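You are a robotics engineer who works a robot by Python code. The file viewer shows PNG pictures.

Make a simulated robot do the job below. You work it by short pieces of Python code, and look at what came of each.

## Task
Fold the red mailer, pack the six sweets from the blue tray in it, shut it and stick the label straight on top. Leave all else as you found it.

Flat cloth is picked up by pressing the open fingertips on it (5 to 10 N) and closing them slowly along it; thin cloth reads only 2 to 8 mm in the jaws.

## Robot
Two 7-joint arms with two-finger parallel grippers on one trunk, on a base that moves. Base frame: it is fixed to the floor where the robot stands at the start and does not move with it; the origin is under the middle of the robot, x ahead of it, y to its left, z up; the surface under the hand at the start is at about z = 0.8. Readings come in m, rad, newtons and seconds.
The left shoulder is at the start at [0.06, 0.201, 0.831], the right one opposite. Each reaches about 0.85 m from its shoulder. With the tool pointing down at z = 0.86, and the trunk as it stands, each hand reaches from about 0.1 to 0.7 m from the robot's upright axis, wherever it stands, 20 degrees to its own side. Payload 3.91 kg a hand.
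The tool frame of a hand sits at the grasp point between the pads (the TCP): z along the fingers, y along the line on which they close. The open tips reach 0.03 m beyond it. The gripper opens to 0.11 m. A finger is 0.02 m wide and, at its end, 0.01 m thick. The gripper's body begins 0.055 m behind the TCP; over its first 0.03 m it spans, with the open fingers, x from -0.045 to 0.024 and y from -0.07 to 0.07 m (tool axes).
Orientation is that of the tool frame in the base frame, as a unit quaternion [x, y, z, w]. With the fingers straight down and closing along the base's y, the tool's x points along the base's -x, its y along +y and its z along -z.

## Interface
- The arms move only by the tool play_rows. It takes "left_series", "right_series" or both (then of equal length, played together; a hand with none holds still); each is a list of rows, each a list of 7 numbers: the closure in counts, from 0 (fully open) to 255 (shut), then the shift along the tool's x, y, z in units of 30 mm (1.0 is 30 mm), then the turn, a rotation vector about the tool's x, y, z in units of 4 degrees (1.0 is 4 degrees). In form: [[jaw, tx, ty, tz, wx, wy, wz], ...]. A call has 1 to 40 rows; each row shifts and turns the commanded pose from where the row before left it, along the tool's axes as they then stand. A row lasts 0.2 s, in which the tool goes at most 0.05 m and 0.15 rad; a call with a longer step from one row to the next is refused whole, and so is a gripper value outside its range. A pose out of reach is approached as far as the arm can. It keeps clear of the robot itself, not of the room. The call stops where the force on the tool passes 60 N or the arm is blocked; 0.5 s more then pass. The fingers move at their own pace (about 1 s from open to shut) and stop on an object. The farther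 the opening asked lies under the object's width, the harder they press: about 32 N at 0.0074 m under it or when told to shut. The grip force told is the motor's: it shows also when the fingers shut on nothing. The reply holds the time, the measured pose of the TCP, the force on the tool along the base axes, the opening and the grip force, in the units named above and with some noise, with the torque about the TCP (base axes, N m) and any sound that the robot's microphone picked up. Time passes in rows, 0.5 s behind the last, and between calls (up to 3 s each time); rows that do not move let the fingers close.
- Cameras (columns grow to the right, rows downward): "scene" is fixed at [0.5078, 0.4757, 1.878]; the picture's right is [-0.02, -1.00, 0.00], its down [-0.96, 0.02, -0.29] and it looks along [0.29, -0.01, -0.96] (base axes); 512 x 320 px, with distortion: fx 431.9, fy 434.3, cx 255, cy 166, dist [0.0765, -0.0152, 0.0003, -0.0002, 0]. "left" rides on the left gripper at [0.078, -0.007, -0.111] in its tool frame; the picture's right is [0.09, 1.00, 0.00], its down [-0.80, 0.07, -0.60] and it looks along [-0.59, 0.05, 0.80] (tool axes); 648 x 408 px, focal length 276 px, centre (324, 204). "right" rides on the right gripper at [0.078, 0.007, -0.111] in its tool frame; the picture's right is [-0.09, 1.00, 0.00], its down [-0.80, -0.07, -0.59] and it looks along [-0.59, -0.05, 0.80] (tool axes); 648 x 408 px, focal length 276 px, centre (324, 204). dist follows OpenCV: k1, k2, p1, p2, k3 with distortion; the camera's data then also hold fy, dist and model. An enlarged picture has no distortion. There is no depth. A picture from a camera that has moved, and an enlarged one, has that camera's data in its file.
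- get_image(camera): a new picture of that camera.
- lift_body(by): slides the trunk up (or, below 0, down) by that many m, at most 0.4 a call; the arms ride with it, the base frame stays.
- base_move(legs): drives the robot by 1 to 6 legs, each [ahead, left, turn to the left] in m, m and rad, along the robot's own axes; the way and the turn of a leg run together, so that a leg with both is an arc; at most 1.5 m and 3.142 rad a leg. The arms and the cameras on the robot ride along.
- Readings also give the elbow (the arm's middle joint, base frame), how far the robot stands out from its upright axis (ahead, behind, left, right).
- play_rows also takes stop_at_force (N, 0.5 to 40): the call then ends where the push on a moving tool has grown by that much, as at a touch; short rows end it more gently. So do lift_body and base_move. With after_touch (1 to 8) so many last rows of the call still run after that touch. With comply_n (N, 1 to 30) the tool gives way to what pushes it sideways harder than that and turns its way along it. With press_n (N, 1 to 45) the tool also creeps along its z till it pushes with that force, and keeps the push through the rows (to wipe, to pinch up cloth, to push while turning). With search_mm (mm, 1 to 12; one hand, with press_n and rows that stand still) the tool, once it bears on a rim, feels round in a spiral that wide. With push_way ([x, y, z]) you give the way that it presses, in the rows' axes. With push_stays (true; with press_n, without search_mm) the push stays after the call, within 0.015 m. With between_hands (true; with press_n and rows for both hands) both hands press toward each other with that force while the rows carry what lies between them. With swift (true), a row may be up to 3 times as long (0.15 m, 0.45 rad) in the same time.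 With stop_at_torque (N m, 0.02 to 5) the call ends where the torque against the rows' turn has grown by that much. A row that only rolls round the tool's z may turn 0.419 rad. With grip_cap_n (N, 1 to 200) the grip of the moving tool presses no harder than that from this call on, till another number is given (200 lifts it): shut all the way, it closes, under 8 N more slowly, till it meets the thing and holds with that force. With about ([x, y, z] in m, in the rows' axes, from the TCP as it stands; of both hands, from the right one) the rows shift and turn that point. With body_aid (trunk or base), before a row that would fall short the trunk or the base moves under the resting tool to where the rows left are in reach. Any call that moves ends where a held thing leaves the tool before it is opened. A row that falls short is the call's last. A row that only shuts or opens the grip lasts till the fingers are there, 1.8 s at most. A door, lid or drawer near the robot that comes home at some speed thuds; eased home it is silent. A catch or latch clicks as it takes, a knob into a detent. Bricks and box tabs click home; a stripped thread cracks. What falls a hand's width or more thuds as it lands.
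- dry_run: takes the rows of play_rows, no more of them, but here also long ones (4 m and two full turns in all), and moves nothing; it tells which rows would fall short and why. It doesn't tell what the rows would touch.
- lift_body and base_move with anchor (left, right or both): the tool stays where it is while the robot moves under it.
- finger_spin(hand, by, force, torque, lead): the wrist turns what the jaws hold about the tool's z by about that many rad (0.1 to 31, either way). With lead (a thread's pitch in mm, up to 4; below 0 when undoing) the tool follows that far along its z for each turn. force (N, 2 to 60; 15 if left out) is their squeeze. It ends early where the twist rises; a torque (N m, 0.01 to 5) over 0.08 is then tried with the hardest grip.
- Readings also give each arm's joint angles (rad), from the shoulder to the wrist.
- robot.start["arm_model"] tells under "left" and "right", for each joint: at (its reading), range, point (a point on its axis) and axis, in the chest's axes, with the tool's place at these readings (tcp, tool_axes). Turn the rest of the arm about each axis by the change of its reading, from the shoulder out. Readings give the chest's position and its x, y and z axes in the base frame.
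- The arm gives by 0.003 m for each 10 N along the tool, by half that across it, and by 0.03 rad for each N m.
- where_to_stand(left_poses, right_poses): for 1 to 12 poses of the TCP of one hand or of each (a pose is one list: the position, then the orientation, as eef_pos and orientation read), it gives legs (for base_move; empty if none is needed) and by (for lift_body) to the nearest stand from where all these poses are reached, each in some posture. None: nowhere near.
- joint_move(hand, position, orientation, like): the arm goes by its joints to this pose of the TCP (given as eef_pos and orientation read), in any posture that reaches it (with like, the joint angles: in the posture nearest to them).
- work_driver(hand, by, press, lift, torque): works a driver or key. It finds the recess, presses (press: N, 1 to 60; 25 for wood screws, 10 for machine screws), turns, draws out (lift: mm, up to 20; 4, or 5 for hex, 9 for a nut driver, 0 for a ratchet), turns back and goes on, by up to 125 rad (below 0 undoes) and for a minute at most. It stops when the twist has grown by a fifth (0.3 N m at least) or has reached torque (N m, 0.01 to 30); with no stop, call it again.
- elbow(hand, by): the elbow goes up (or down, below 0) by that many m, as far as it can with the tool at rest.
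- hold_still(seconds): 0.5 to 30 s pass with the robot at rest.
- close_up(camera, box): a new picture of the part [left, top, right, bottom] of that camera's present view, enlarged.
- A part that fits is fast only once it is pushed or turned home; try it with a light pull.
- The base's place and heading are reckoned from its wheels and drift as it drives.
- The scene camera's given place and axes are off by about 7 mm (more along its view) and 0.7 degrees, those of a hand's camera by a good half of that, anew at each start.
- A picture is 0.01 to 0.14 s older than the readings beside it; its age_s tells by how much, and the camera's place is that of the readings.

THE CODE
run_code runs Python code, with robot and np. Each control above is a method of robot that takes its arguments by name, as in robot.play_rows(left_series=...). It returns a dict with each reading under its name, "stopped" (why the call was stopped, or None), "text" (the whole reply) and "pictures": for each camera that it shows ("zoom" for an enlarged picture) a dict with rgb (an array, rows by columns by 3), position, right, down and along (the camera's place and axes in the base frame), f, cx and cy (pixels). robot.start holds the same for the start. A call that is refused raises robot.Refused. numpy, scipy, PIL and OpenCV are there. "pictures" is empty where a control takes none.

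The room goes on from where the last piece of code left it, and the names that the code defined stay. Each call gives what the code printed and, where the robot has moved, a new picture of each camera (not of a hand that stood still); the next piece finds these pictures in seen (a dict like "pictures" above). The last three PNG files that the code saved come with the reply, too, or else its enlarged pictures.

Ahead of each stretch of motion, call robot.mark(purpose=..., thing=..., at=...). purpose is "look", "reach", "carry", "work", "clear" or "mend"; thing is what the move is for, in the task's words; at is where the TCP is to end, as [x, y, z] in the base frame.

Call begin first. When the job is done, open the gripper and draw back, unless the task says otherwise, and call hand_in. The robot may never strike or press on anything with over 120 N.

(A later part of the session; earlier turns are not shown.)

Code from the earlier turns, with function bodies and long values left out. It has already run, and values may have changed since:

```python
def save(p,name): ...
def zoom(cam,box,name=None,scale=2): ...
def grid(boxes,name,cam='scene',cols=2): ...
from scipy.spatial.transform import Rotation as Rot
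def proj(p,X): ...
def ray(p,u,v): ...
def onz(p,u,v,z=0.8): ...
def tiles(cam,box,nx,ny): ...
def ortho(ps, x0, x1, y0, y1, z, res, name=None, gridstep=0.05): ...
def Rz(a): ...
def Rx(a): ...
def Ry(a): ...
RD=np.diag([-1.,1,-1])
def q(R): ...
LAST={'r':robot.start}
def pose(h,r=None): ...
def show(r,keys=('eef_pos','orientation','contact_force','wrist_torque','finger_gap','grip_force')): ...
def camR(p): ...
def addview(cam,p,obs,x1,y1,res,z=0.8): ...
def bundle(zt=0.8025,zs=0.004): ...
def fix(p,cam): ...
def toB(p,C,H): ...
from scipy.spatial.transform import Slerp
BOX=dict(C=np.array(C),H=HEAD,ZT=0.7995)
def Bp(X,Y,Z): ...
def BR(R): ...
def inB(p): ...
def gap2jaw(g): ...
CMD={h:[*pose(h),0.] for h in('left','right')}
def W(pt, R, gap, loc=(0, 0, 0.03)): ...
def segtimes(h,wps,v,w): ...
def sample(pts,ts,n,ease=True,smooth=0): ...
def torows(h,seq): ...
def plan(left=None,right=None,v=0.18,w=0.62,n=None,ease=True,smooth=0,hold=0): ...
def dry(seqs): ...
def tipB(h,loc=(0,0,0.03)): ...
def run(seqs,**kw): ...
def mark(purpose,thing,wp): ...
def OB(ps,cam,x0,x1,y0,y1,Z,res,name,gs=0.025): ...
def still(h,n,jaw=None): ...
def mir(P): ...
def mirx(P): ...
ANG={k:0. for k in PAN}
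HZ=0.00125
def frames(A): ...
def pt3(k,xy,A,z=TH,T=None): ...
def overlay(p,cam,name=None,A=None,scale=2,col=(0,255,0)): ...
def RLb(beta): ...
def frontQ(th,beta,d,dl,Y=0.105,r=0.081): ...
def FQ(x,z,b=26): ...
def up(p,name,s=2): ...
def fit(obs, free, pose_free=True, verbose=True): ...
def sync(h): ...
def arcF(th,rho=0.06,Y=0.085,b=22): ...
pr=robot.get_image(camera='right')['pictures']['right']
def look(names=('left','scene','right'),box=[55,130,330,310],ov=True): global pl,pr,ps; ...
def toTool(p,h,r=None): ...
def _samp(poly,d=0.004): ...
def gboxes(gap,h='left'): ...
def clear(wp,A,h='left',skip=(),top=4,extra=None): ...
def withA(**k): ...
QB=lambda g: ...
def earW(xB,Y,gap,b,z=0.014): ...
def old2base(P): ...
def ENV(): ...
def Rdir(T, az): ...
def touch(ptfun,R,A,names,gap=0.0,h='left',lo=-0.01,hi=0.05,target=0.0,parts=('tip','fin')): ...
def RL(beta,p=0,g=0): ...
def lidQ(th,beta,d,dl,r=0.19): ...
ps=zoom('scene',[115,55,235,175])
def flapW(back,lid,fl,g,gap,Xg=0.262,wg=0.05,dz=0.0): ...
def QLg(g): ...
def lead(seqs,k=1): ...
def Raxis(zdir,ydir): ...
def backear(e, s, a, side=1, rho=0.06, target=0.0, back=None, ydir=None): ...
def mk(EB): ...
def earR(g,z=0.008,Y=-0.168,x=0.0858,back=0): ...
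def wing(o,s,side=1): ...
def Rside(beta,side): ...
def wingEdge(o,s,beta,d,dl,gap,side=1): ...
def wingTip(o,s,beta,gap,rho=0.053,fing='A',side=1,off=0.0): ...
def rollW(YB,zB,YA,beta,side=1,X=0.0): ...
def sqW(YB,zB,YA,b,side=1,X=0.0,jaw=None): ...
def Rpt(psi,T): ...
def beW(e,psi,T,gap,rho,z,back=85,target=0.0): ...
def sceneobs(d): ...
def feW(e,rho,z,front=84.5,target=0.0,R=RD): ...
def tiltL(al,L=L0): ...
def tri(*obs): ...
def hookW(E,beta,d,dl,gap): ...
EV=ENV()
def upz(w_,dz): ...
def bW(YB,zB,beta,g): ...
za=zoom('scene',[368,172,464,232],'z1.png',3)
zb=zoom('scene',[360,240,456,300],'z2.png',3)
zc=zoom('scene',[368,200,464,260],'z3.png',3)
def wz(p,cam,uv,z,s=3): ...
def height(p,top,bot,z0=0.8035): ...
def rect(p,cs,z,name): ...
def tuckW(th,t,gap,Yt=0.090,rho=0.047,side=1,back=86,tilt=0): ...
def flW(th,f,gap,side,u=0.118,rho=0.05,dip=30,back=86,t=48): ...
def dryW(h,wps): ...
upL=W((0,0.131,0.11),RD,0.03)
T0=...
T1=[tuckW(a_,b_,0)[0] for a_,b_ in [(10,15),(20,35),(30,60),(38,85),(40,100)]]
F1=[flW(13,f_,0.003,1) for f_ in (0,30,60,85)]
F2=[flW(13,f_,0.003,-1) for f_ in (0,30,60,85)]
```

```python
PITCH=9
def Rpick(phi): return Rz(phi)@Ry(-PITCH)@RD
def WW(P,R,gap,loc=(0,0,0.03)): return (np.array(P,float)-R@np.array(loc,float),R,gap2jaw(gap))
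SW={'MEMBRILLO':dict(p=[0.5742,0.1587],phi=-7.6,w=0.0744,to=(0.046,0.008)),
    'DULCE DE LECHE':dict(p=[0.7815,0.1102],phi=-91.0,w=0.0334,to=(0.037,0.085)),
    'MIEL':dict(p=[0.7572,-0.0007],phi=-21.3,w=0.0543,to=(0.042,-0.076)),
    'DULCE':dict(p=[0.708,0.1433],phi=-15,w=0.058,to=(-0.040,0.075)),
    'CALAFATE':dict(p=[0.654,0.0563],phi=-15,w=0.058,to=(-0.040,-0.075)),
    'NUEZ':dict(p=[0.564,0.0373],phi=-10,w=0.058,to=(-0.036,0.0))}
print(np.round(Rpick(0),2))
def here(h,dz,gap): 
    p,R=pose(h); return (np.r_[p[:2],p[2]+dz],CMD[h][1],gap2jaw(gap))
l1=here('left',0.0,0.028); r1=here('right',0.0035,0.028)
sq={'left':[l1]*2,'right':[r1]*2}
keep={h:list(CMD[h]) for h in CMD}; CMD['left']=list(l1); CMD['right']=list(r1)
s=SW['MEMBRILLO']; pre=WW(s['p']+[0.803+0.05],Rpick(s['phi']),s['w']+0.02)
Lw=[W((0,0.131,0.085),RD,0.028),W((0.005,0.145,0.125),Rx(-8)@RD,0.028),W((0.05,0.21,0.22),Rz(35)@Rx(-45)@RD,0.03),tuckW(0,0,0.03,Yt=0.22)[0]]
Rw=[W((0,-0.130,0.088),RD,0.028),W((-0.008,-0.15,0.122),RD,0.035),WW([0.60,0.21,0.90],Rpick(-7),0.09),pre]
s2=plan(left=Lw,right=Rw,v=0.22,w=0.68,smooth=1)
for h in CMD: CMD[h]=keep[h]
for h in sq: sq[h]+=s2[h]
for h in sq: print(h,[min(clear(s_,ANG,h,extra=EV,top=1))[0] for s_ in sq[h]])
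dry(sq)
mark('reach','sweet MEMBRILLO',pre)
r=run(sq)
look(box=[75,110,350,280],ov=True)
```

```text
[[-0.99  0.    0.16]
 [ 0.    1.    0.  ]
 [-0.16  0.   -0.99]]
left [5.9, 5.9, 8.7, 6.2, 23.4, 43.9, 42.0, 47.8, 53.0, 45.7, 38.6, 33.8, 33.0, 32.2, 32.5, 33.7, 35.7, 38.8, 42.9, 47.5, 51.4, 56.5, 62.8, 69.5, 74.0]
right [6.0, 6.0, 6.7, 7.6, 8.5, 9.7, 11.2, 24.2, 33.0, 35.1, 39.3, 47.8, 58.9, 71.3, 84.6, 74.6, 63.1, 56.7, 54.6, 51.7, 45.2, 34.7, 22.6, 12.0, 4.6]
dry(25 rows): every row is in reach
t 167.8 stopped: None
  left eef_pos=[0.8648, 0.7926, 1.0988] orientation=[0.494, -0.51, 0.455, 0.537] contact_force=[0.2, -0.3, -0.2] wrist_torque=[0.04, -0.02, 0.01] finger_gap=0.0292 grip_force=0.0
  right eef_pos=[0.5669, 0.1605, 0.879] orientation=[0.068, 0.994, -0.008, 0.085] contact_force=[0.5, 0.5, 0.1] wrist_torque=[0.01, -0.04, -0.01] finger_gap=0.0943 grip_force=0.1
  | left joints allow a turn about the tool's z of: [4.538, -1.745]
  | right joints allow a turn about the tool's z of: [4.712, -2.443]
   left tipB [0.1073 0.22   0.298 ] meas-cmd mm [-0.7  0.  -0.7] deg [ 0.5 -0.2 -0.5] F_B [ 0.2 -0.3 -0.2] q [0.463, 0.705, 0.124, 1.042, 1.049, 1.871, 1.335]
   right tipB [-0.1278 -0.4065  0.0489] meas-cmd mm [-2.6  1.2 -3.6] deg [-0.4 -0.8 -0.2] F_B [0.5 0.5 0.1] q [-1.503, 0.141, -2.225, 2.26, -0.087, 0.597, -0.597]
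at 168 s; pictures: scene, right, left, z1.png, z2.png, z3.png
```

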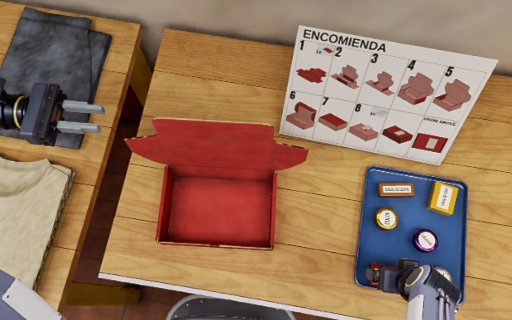

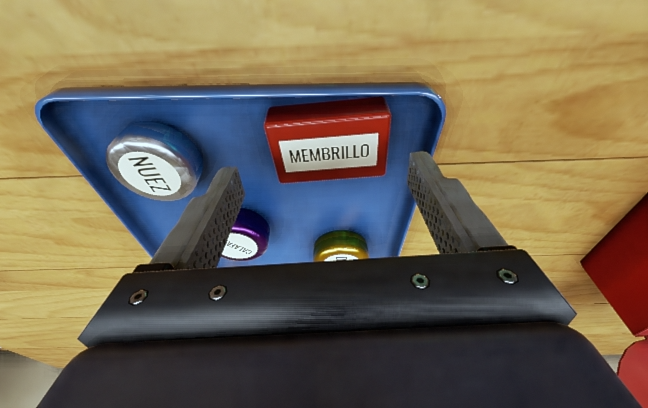

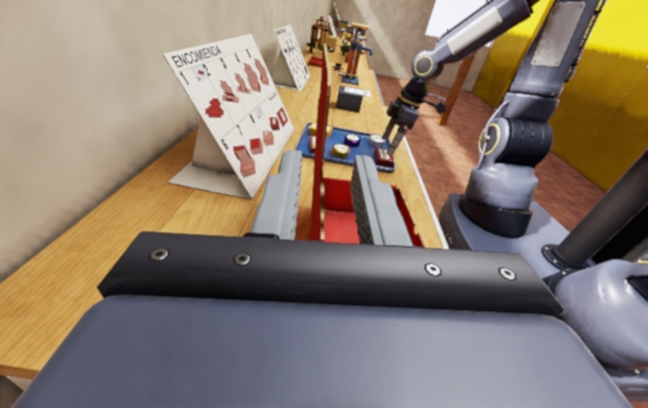

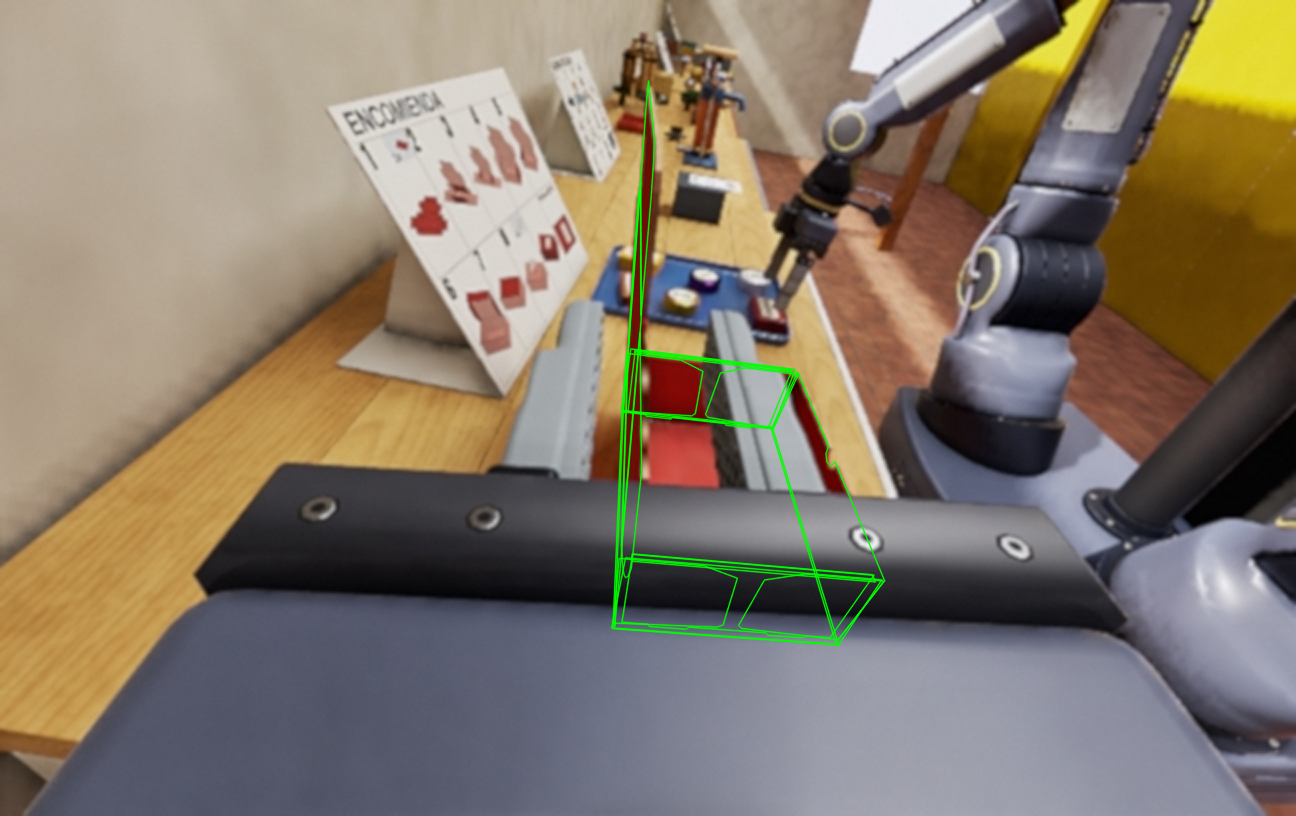

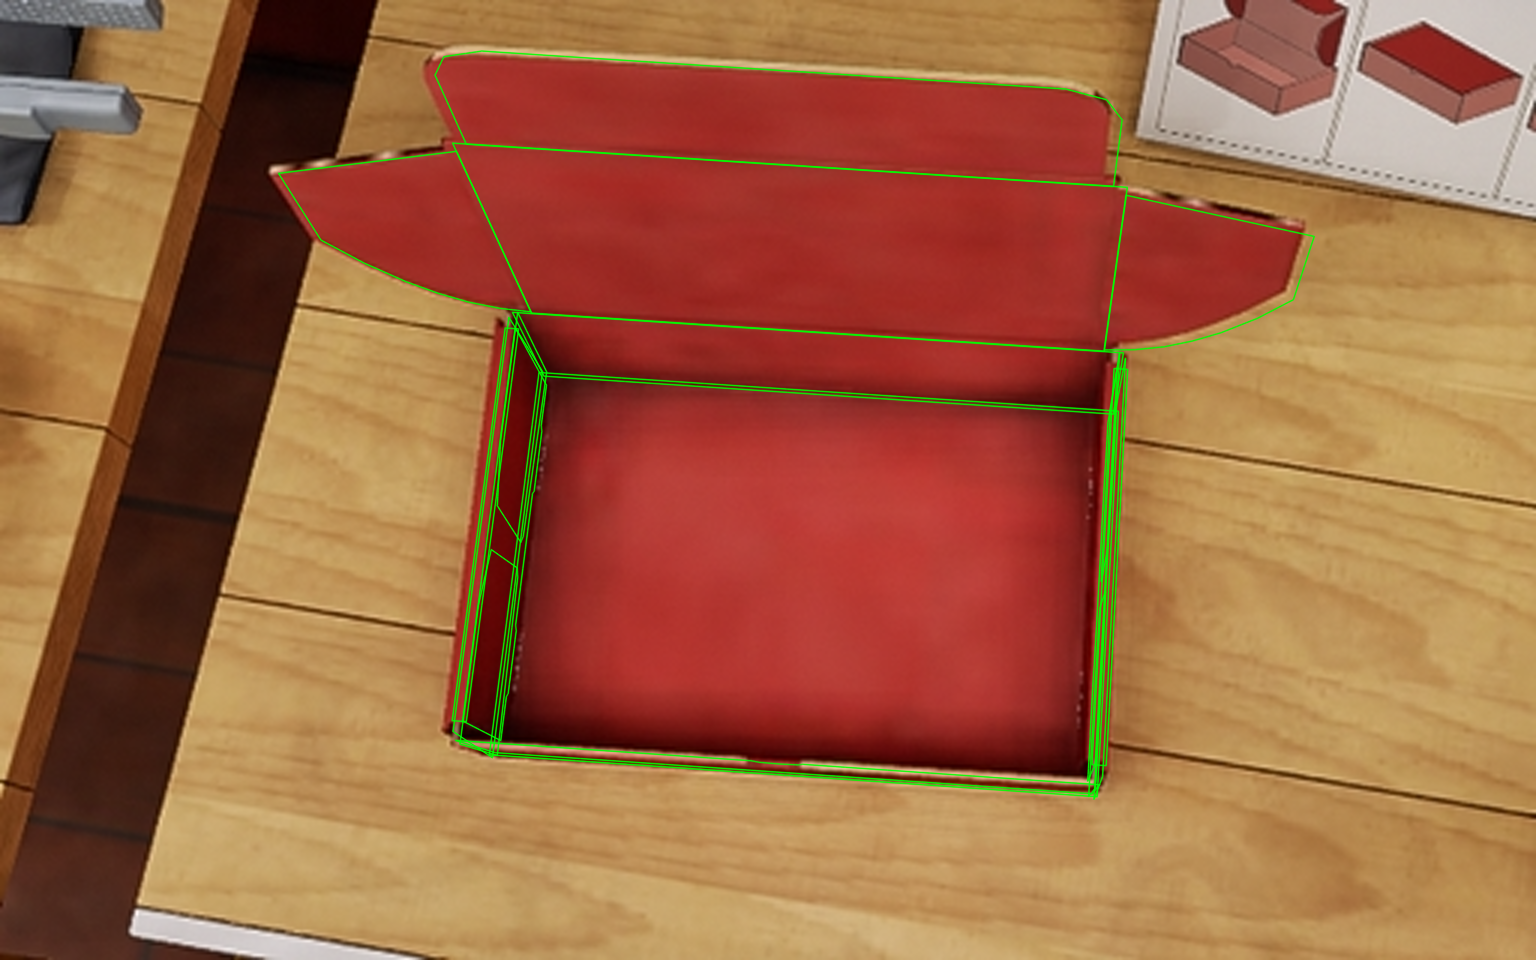

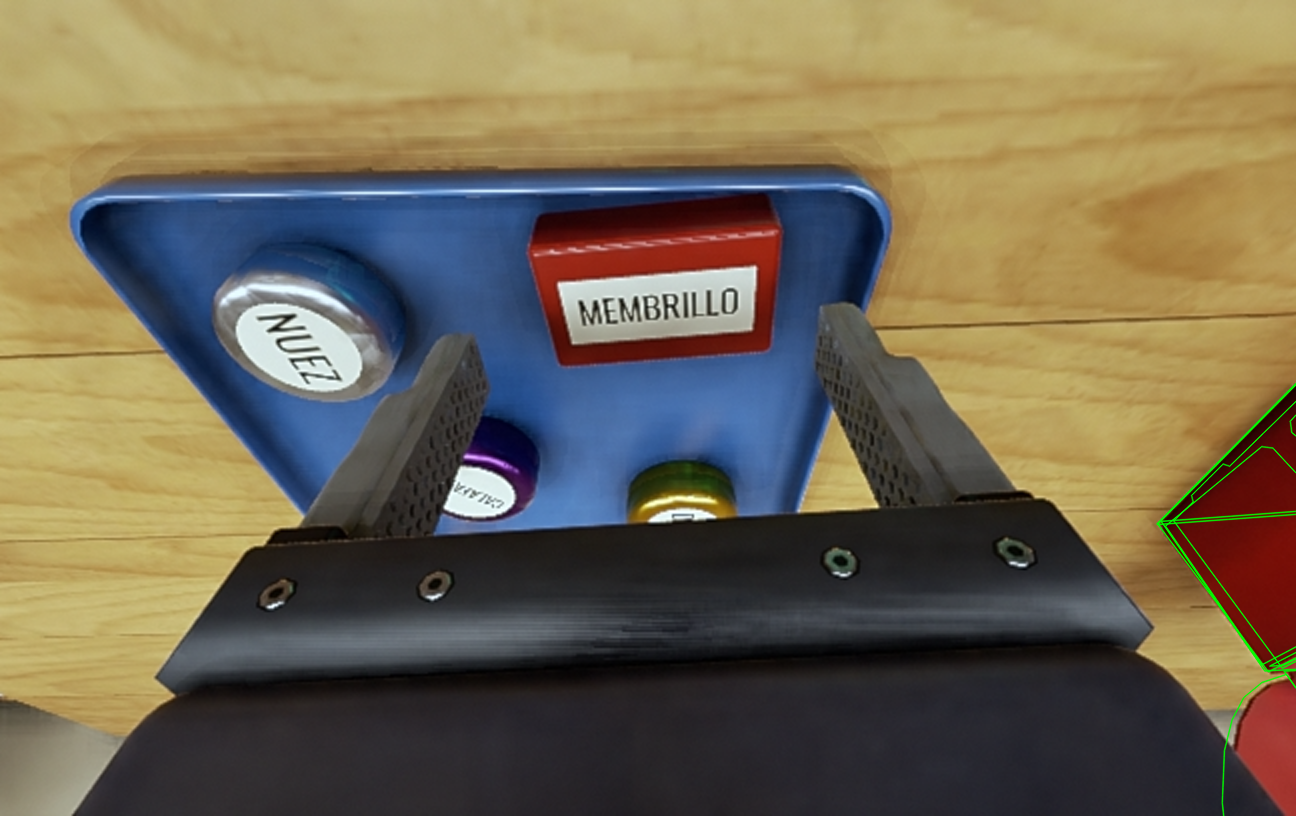

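```python
def triW(*obs):
    P,e=tri(*obs); return np.round(Bp(*P),4),e
T_=[triW((pr,'right',a_,2),(zb,'scene',b_,3)) for a_,b_ in [((558,281),(657,677)),((756,266),(243,629)),((753,331),(246,461)),((570,344),(659,507))]]
for t_ in T_: print(t_)
print('tri mean',np.mean([t_[0] for t_ in T_],0))
for z_ in (0.824,0.827,0.830):
    P=np.array([wz(pr,'right',a_,z_,2) for a_ in [(558,281),(756,266),(753,331),(570,344)]]); print(z_,np.round(P.mean(0),4),np.round(np.linalg.norm(P[1]-P[0]),4),np.round(wz(pr,'right',(298,351),z_,2),4))
print('nuez',triW((pr,'right',(298,351),2),(zb,'scene',(1288,621),3)))
print('rim',np.round(wz(pr,'right',(500,187),0.816,2),4),np.round(wz(pr,'right',(500,187),0.820,2),4),np.round(wz(pr,'right',(880,260),0.818,2),4))
obs=sceneobs(dict(fwL=(450,741),fwR=(1094,782),fL=(271,170),fR=(1305,224),lidR=(1118,178),lidL=(445,139)))
obs+=[(ps,'scene','front',(-0.1683,-0.0105),(801,764),3,HZ),(ps,'scene','front',(-0.1683,0.0105),(746,761),3,HZ),(ps,'scene','floor',(0.046,-0.1255),(1090,493),3),(ps,'scene','floor',(-0.046,-0.1255),(1080,698),3),(ps,'scene','floor',(0.046,0.1255),(542,462),3),(ps,'scene','floor',(-0.046,0.1255),(518,662),3)]
fit(obs,['front','back'])
```

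```text
(array([0.5577, 0.135 , 0.8339]), [2.2, 2.2])
(array([0.5652, 0.1938, 0.8353]), [1.2, 1.2])
(array([0.5891, 0.1908, 0.8348]), [1.3, 1.3])
(array([0.582 , 0.131 , 0.8331]), [1.8, 1.8])
tri mean [0.5735   0.16265  0.834275]
0.824 [0.5802 0.1631 0.824 ] 0.0622 [0.57   0.0357 0.824 ]
0.827 [0.5781 0.1635 0.827 ] 0.0609 [0.5681 0.0386 0.827 ]
0.83 [0.5759 0.1639 0.83  ] 0.0597 [0.5661 0.0415 0.83  ]
nuez (array([0.5652, 0.0395, 0.8299]), [2.0, 2.0])
rim [0.534  0.1259 0.816 ] [0.5324 0.1273 0.82  ] [0.5824 0.2354 0.818 ]
shift mm [0.7 2. ] dH 0.45 {'front': np.float64(86.6), 'back': np.float64(86.0)} res mm [ 0.5  0.6  0.8 -0.1  0.   0.1  0.5  0.7  0.5 -0.3  0.  -0.4 -0.8 -0.2
  0.6 -0.2  0.2  0.5  0.1 -0.6 -1.2 -0.4 -1.3  0.1]
{'C': array([0.73609027, 0.55516395]), 'H': np.float64(-4.653238754953804), 'ZT': 0.8005}
at 168 s; pictures: none, as the robot has not moved
```

```python
for k,s in SW.items(): s['p']=[s['p'][0]+0.0035,s['p'][1]+0.003]
SW['MEMBRILLO']['p']=[0.5775,0.163]
EV=ENV(); ZTR=0.8045
def err(h): return pose(h)[0]-CMD[h][0]
def tipW(h): p,R=pose(h); return p+R[:,2]*0.03
def grab(k,extra=0.02):
    s=SW[k]; g=WW(s['p']+[ZTR+0.007],Rpick(s['phi']),s['w']+extra); g=(g[0]-err('right'),g[1],g[2])
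    sq=plan(right=[g],n=3,ease=False); p0=CMD['right'][0]
    sq['right']=[(p0+(g[0]-p0)*u,g[1],g[2]) for u in (0.45,0.82,1.0)]+[(g[0],g[1],255)]*2
    mark('reach','sweet '+k,g); r=run(sq,grip_cap_n=12); s['tip']=tipW('right'); print('tip',np.round(s['tip'],4)); return r
def carry(k,go=True):
    s=SW[k]; X,Y=s['to']; Rp=Ry(-PITCH)@RD; c=CMD['right']; zt=s['tip'][2]-ZTR+0.0025
    t0=c[0]+c[1][:,2]*0.03
    a=WW(t0+[0,0,0.04],c[1],0); 
    d=W((min(X,0.02)*0.5-0.012,-0.20,0.122),Rp,0); e=W((X-0.006,Y-0.022,0.122),Rp,0); f=W((X-0.002,Y,0.088),Rp,0); g=W((X,Y,zt+0.013),Rp,0)
    t1=t0+(d[0]+d[1][:,2]*0.03-t0)*0.3; t1[2]=0.905
    Rb=Slerp([0,1],Rot.from_matrix([c[1],BR(Rp)]))(0.35).as_matrix()
    wps=[a,WW(t1,Rb,0),d,e,f,g]
    sq=plan(right=wps,v=0.23,w=0.7,smooth=1)
    print('clear',[min(clear((x[0],x[1],gap2jaw(s['w'])),ANG,'right',extra={'sheet':EV['sheet']},top=1))[0] for x in sq['right']])
    print('tips',[np.round(inB(x[0]+x[1][:,2]*0.03),3).tolist() for x in sq['right'][-9:]])
    dry(sq)
    if go: mark('carry','sweet '+k,g); return run(sq)
r=grab('MEMBRILLO')
if abs(r['right_finger_gap']-0.074)<0.006: r=carry('MEMBRILLO')
look(box=[75,110,350,280],ov=False)
```

```text
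t 172.0 stopped: None
  left eef_pos=[0.8648, 0.7924, 1.0987] orientation=[0.494, -0.51, 0.456, 0.536] contact_force=[-0.1, 0.1, 0.1] wrist_torque=[-0.01, 0.03, 0.02] finger_gap=0.0292 grip_force=0.0
  right eef_pos=[0.5746, 0.1649, 0.8418] orientation=[0.068, 0.994, -0.01, 0.082] contact_force=[-0.4, -0.4, -0.4] wrist_torque=[0.01, 0.01, -0.04] finger_gap=0.0746 grip_force=9.7
  | left_mean force: [-0.05, -0.11, -0.13]
  | right_mean force: [-0.06, 0.01, 0.11]
  | right joints allow a turn about the tool's z of: [3.142, -3.491]
   right tipB [-0.1244 -0.4026  0.0117] meas-cmd mm [-0.9  2.5 -3. ] deg [-0.6 -0.4 -0.3] F_B [-0.4 -0.4 -0.4] q [-1.456, -0.086, -2.073, 2.293, -0.562, 0.513, -0.133]
tip [0.5795 0.164  0.8122]
clear [38.6, 67.5, 91.6, 104.9, 98.7, 64.4, 38.1, 36.8, 38.1, 38.1, 30.6, 23.0, 18.0, 14.9]
tips [[-0.025, -0.238, 0.117], [-0.005, -0.198, 0.121], [0.008, -0.155, 0.122], [0.018, -0.111, 0.122], [0.028, -0.066, 0.122], [0.037, -0.026, 0.114], [0.043, -0.0, 0.087], [0.045, 0.008, 0.051], [0.046, 0.008, 0.023]]
dry(14 rows): every row is in reach
t 176.0 stopped: None
  left eef_pos=[0.8654, 0.7931, 1.0989] orientation=[0.494, -0.511, 0.456, 0.536] contact_force=[-0.3, 0.3, 0.4] wrist_torque=[0.02, -0.01, -0.01] finger_gap=0.0292 grip_force=0.1
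  right eef_pos=[0.7772, 0.558, 0.8492] orientation=[0.043, 0.995, -0.007, 0.084] contact_force=[0.8, -0.1, -1.6] wrist_torque=[0.01, 0.0, -0.01] finger_gap=0.0746 grip_force=9.3
  | right joints allow a turn about the tool's z of: [3.142, -4.189]
   right tipB [0.0458 0.0059 0.0191] meas-cmd mm [-0.7 -1.8 -4.1] deg [-0.4 -0.6 -0.3] F_B [ 0.8 -0.  -1.6] q [-1.176, 1.051, -0.932, 1.674, 0.541, 0.792, 0.157]
at 176 s; pictures: scene, right, z1.png, z2.png, z3.png
```

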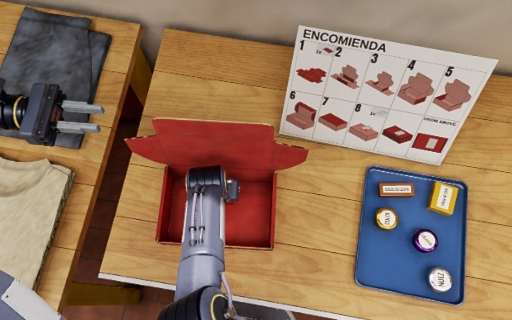

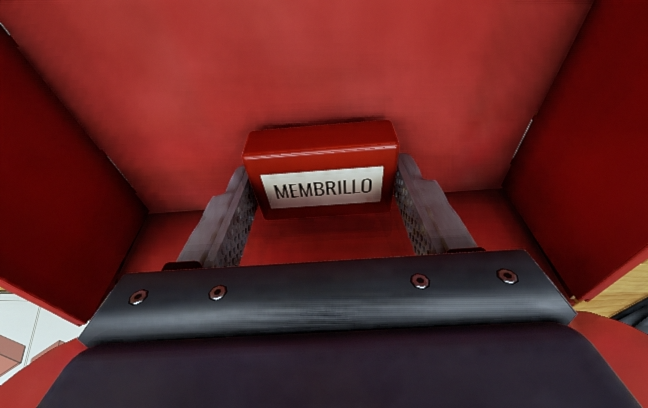

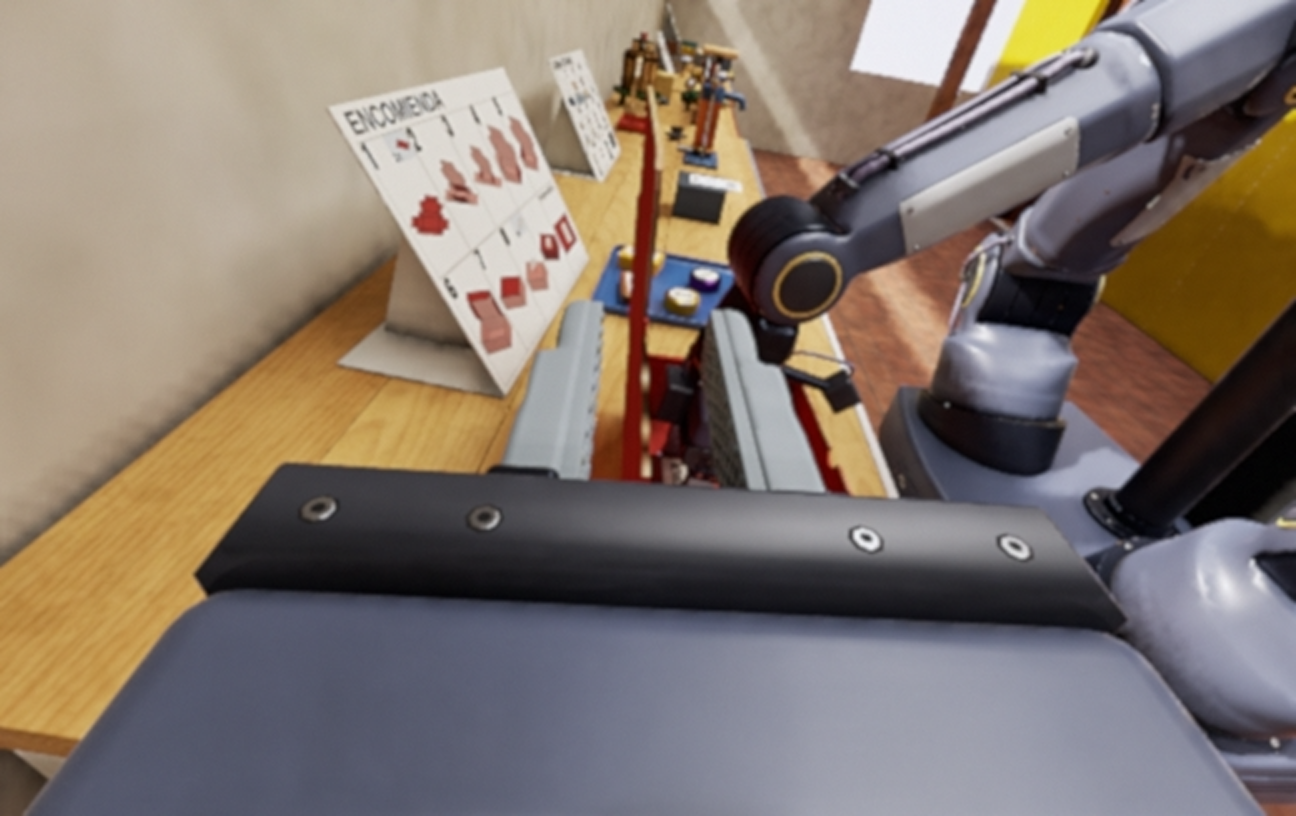

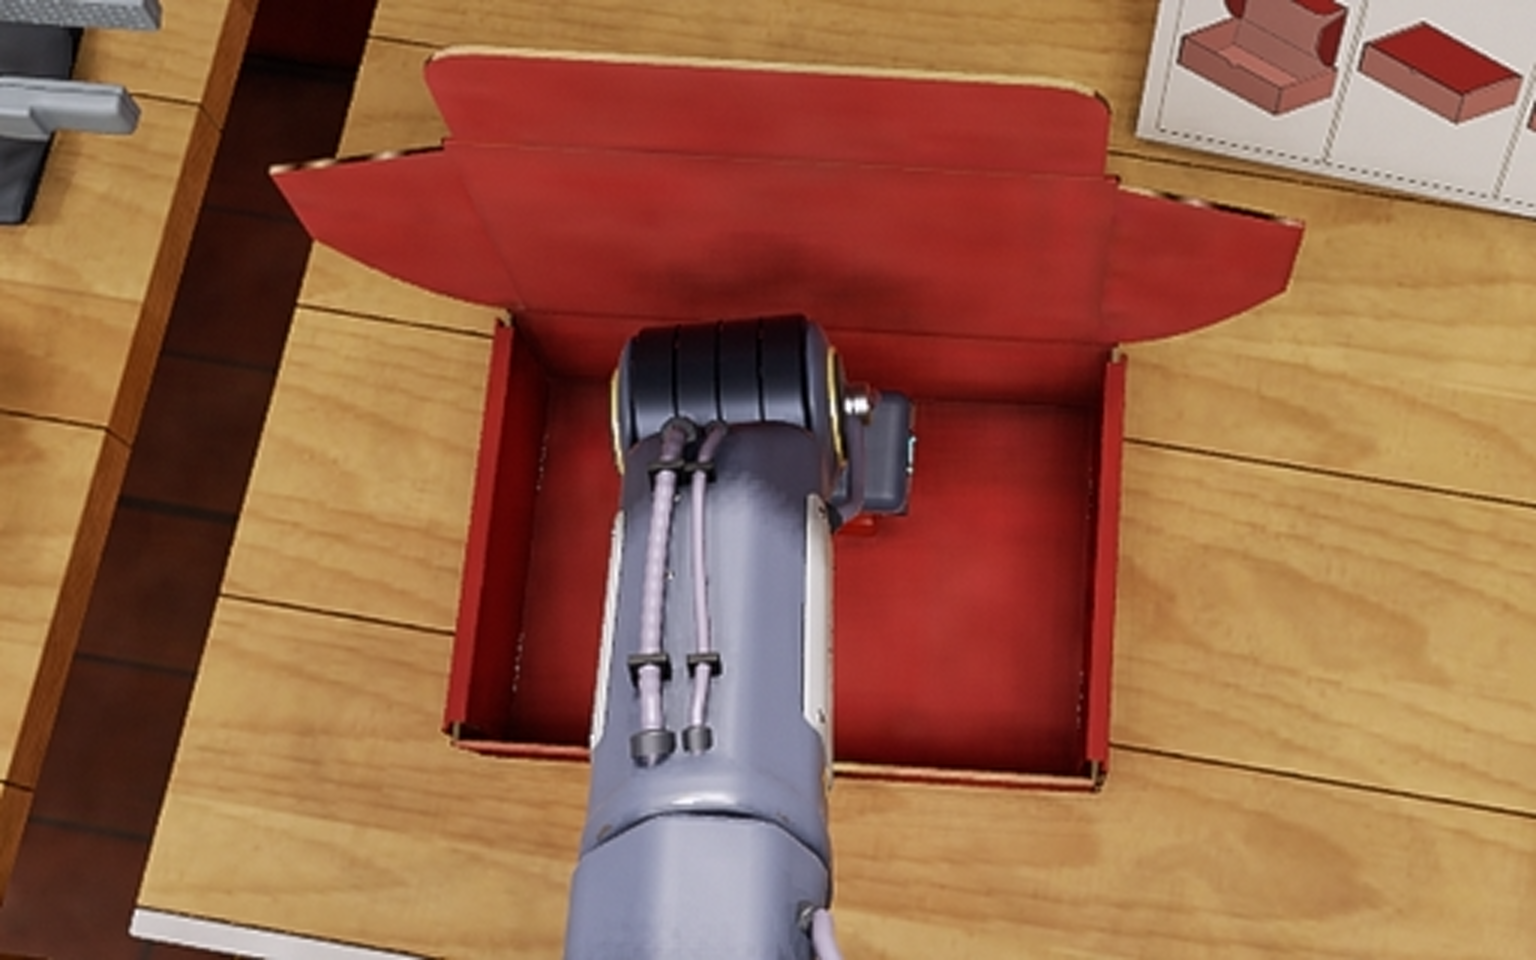

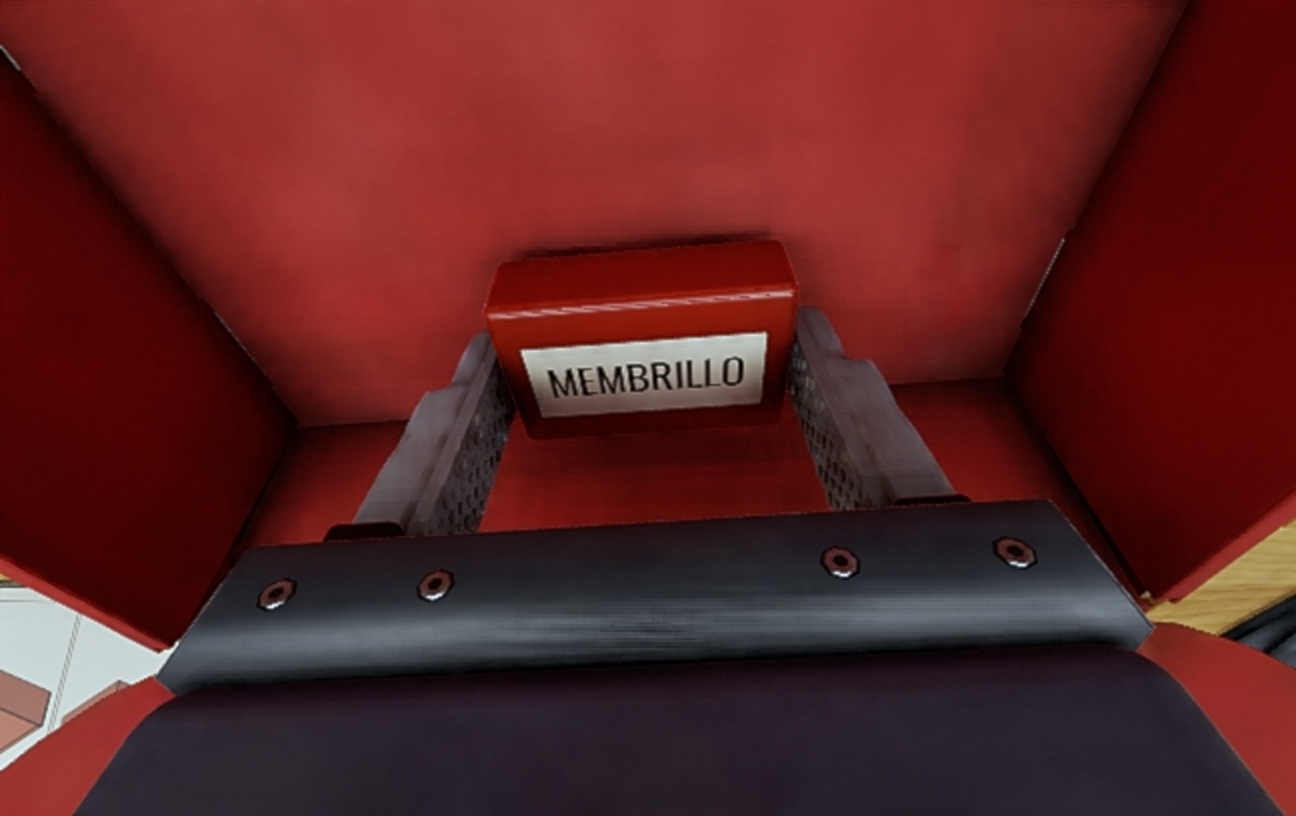

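```python
def setdown(k):
    s=SW[k]; X,Y=s['to']; zt=s['tip'][2]-ZTR+0.0025; g=W((X,Y,zt),Ry(-PITCH)@RD,0); g=(g[0]-err('right'),g[1],255); p0=CMD['right'][0]
    return [(p0+(g[0]-p0)*u,g[1],255) for u in (0.65,1.0)]
def leave(k,nxt,first=[],extra=0.02,op=0.007):
    s=SW[k]; X,Y=s['to']; Rp=Ry(-PITCH)@RD; gp=LAST['r']['right_finger_gap']+op
    base=first[-1] if first else tuple(CMD['right']); o=(base[0],base[1],gap2jaw(gp))
    keep=list(CMD['right']); CMD['right']=list(o)
    wps=[(o[0]+[0,0,0.035],o[1],o[2]),W((X-0.004,Y-0.003,0.085),Rp,gp),W((X-0.012,Y-0.03,0.115),Rp,gp)]
    if isinstance(nxt,str):
        n=SW[nxt]; pre=WW(n['p']+[ZTR+0.052],Rpick(n['phi']),n['w']+extra); Rs=Slerp([0,1],Rot.from_matrix([BR(Rp),pre[1]]))
        d=W((min(X,0.02)*0.5-0.012,-0.19,0.115),Rp,gp); td=d[0]+d[1][:,2]*0.03; tp=np.r_[n['p'],0.9]
        wps+=[WW(td,Rs(0.25).as_matrix(),(gp+n['w']+extra)/2),WW(td+(tp-td)*0.85,Rs(0.88).as_matrix(),n['w']+extra),pre]; what='sweet '+nxt
    else: wps+=nxt[0]; what=nxt[1]
    s2=plan(right=wps,v=0.23,w=0.7,smooth=1); CMD['right']=keep
    print('clear',[min(clear(x,ANG,'right',extra={'sheet':EV['sheet']},top=1))[0] for x in s2['right']])
    sq={'right':list(first)+[o]+s2['right']}; dry(sq)
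    return sq,wps[-1],what
sq={'right':setdown('MEMBRILLO')}
mark('carry','sweet MEMBRILLO',sq['right'][-1]); r=run(sq)
if -1.0<r['right_contact_force'][2]<12:
    sq,end,what=leave('MEMBRILLO','DULCE DE LECHE',extra=0.018); mark('reach',what,end); r=run(sq)
look(box=[75,110,350,280],ov=False)
```

```text
t 176.6 stopped: None
  left eef_pos=[0.8654, 0.7932, 1.0988] orientation=[0.493, -0.511, 0.456, 0.536] contact_force=[0.2, 0.2, -0.1] wrist_torque=[0.02, 0.04, -0.01] finger_gap=0.0292 grip_force=0.0
  right eef_pos=[0.7783, 0.5609, 0.8412] orientation=[0.044, 0.995, -0.007, 0.084] contact_force=[1.0, -0.4, -1.1] wrist_torque=[0.0, -0.01, 0.03] finger_gap=0.0746 grip_force=9.6
  | right joints allow a turn about the tool's z of: [3.142, -4.189]
   right tipB [0.0466 0.0089 0.0111] meas-cmd mm [-0.3 -0.7 -3.3] deg [-0.4 -0.6 -0.4] F_B [ 1.  -0.3 -1.1] q [-1.164, 1.068, -0.916, 1.67, 0.55, 0.777, 0.157]
at 177 s; pictures: scene, right, z1.png, z2.png, z3.png
```

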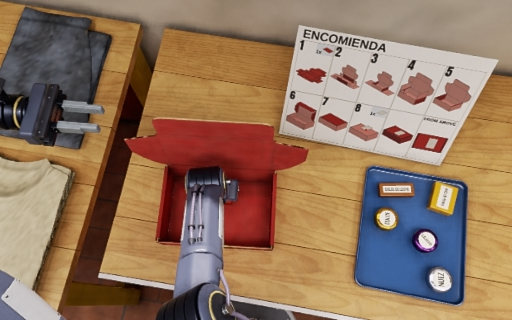

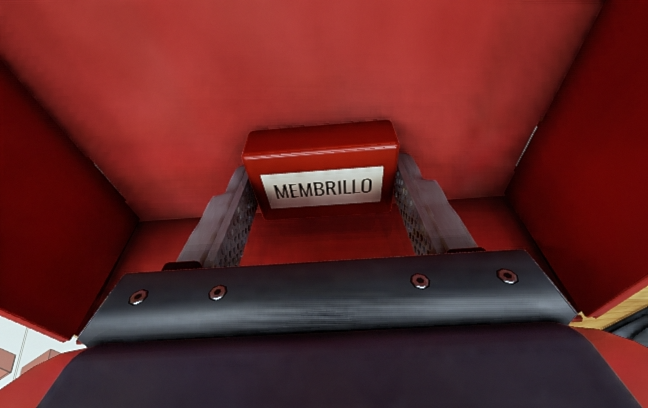

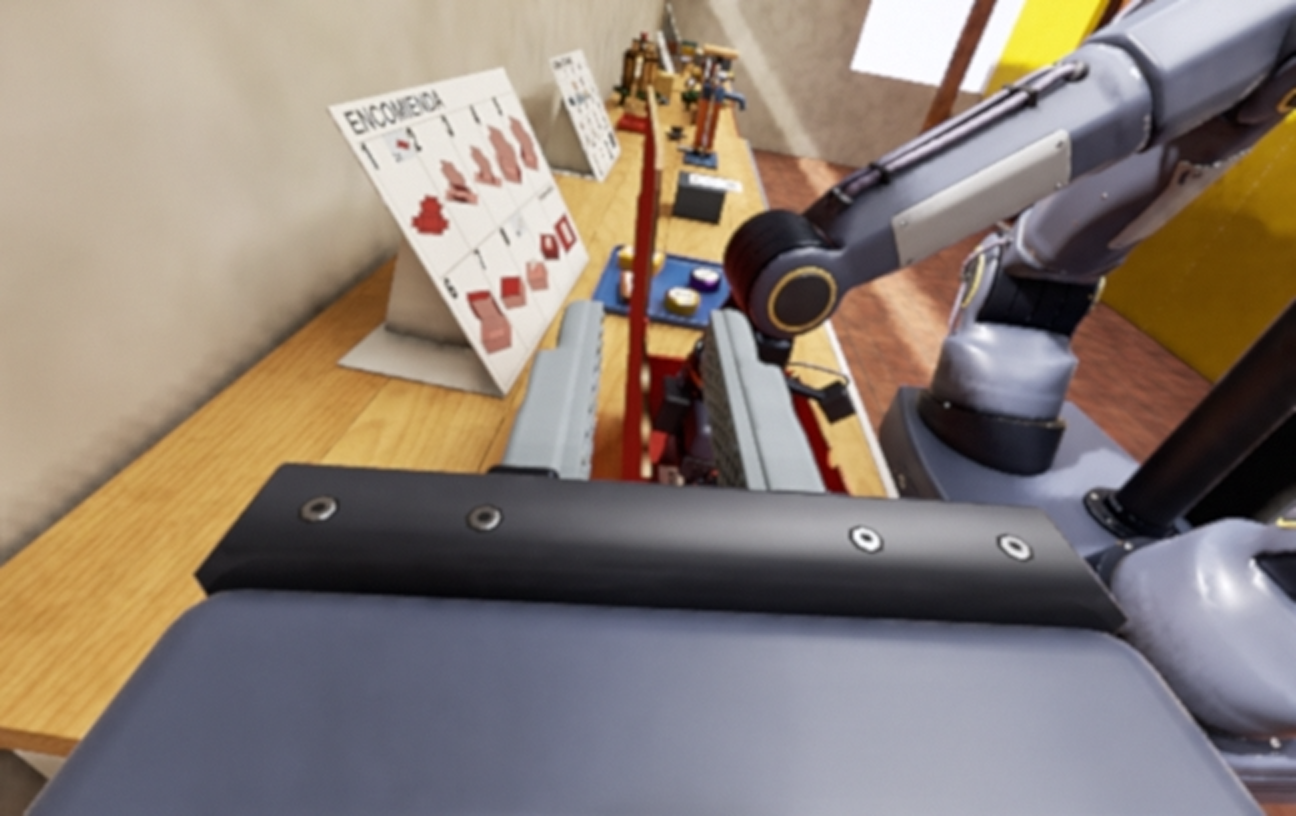

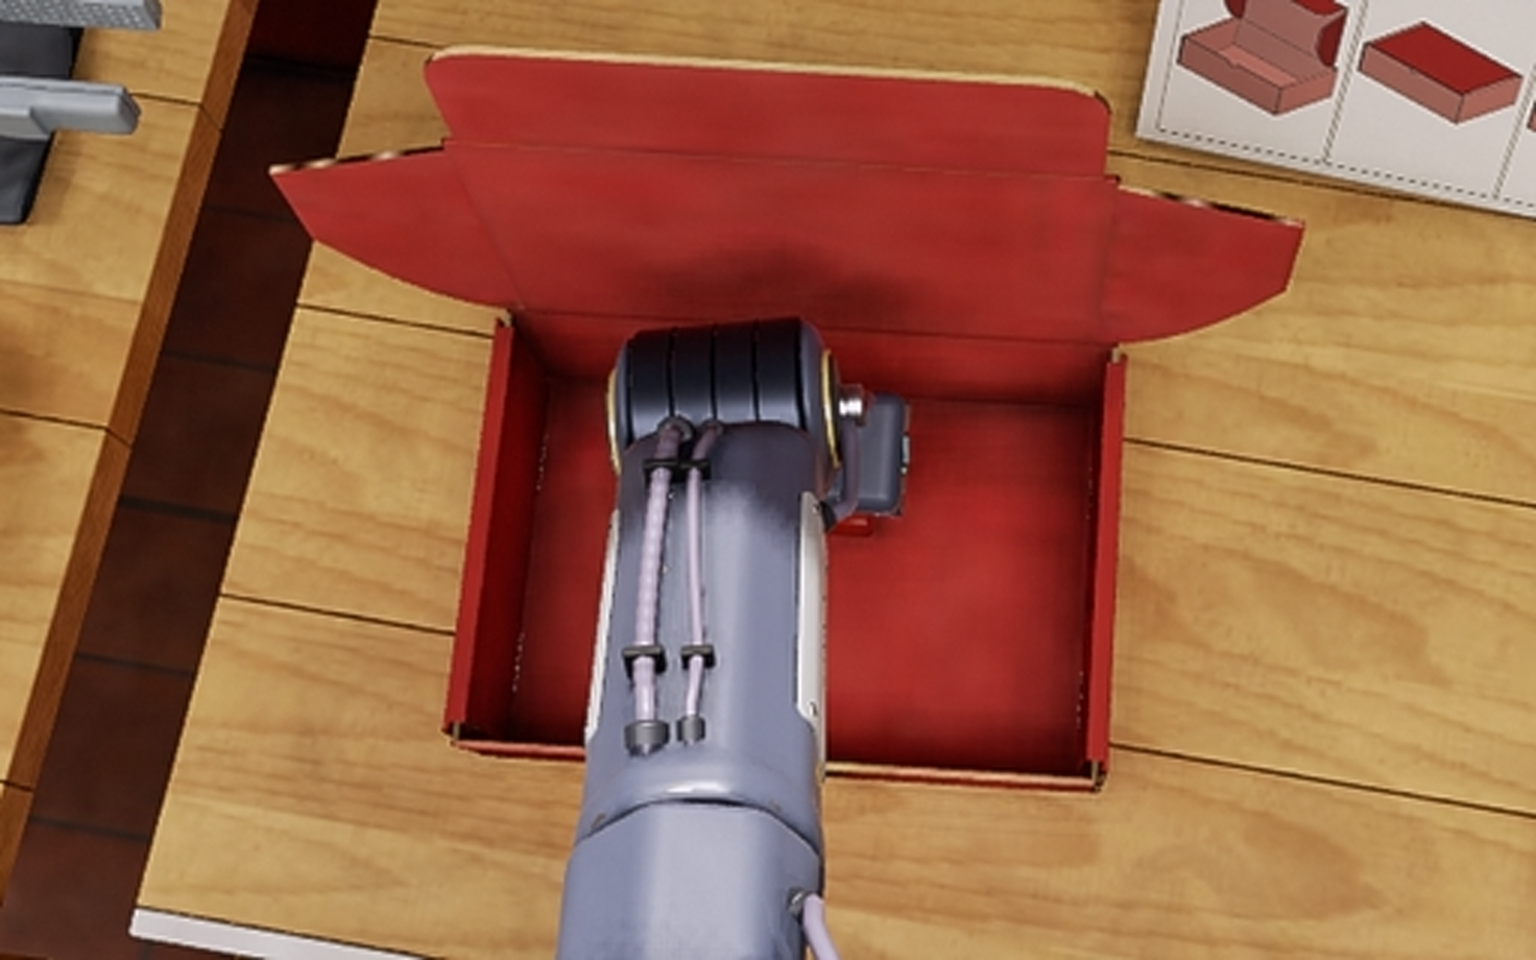

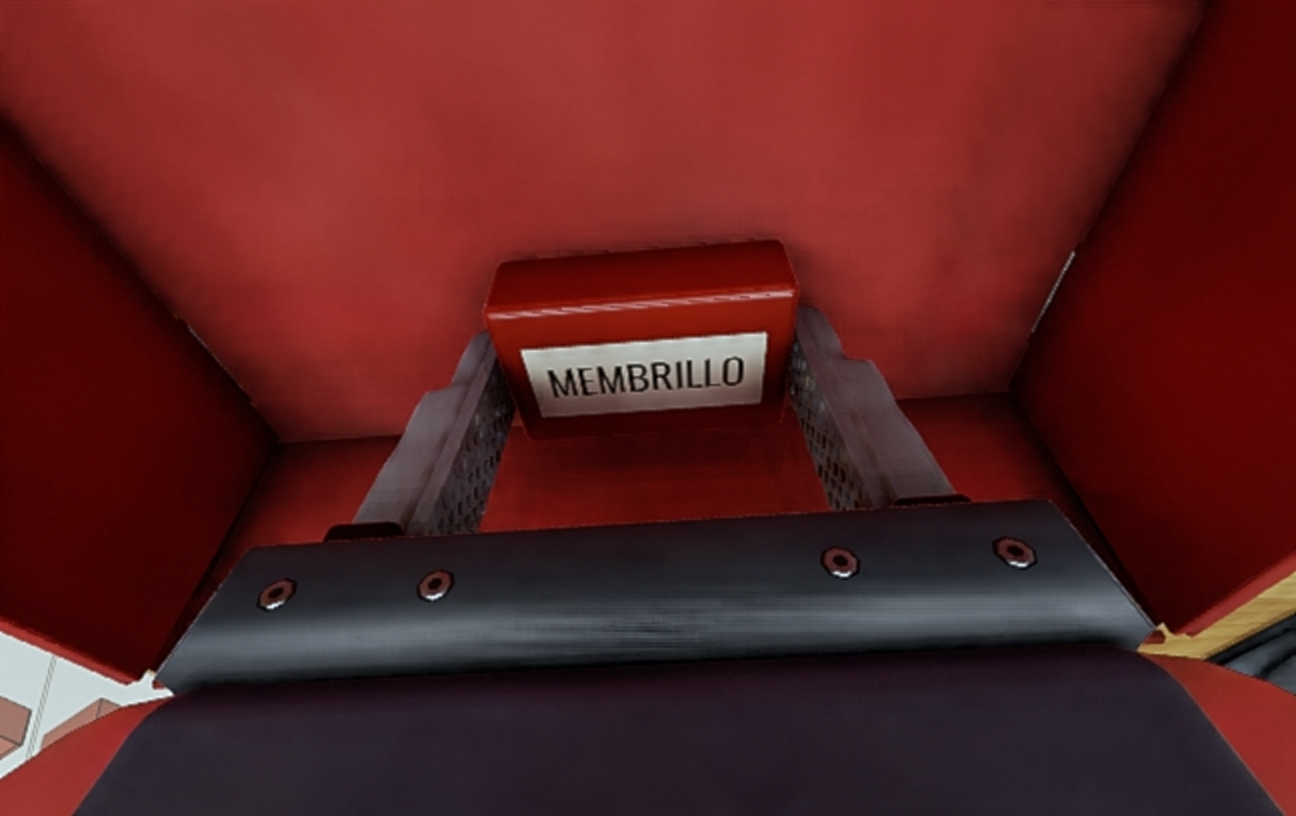

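```python
c=CMD['right']; first=[(c[0]-[0,0,0.0022],c[1],255)]
sq,end,what=leave('MEMBRILLO','DULCE DE LECHE',first=first,extra=0.018); mark('reach',what,end); r=run(sq)
def look2(box=[130,150,480,310]):
    global pr,ps
    ps=zoom('scene',box); up(ps,'z1.png',3); pr=robot.get_image(camera='right')['pictures']['right']; up(pr,'z2.png',2)
look2()
def showpts(p,cam,P,s=2):
    pc=fix(p,cam); return np.round((proj(pc,np.array(P))+.5)*s-.5)
for k,s in SW.items(): print(k,showpts(pr,'right',[s['p']+[0.828]]))
```

```text
clear [16.5, 22.9, 32.2, 33.1, 28.8, 33.0, 29.5, 50.7, 36.0, 46.6, 55.7, 74.4, 85.0, 84.9, 74.4, 54.6]
dry(18 rows): every row is in reach
t 181.3 stopped: None
  left eef_pos=[0.8652, 0.7927, 1.0991] orientation=[0.494, -0.51, 0.456, 0.536] contact_force=[-0.1, 0.1, 0.2] wrist_torque=[-0.01, -0.02, -0.01] finger_gap=0.0292 grip_force=0.0
  right eef_pos=[0.785, 0.1175, 0.8854] orientation=[0.713, 0.697, -0.054, 0.06] contact_force=[-0.4, 0.1, 0.5] wrist_torque=[0.01, 0.04, -0.01] finger_gap=0.0519 grip_force=0.0
  | right joints allow a turn about the tool's z of: [2.618, -4.363]
   right tipB [ 0.0848 -0.437   0.0553] meas-cmd mm [-0.1 -0.4 -0.7] deg [-0.2 -0.6 -0.3] F_B [-0.4  0.1  0.5] q [-0.429, 0.951, -1.379, 1.471, 0.62, 1.059, 0.679]
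MEMBRILLO [[-101.  212.]]
DULCE DE LECHE [[646. 286.]]
MIEL [[620. 492.]]
DULCE [[383. 215.]]
CALAFATE [[350. 431.]]
NUEZ [[175. 477.]]
at 181 s; pictures: scene, right, z1.png, z2.png
```

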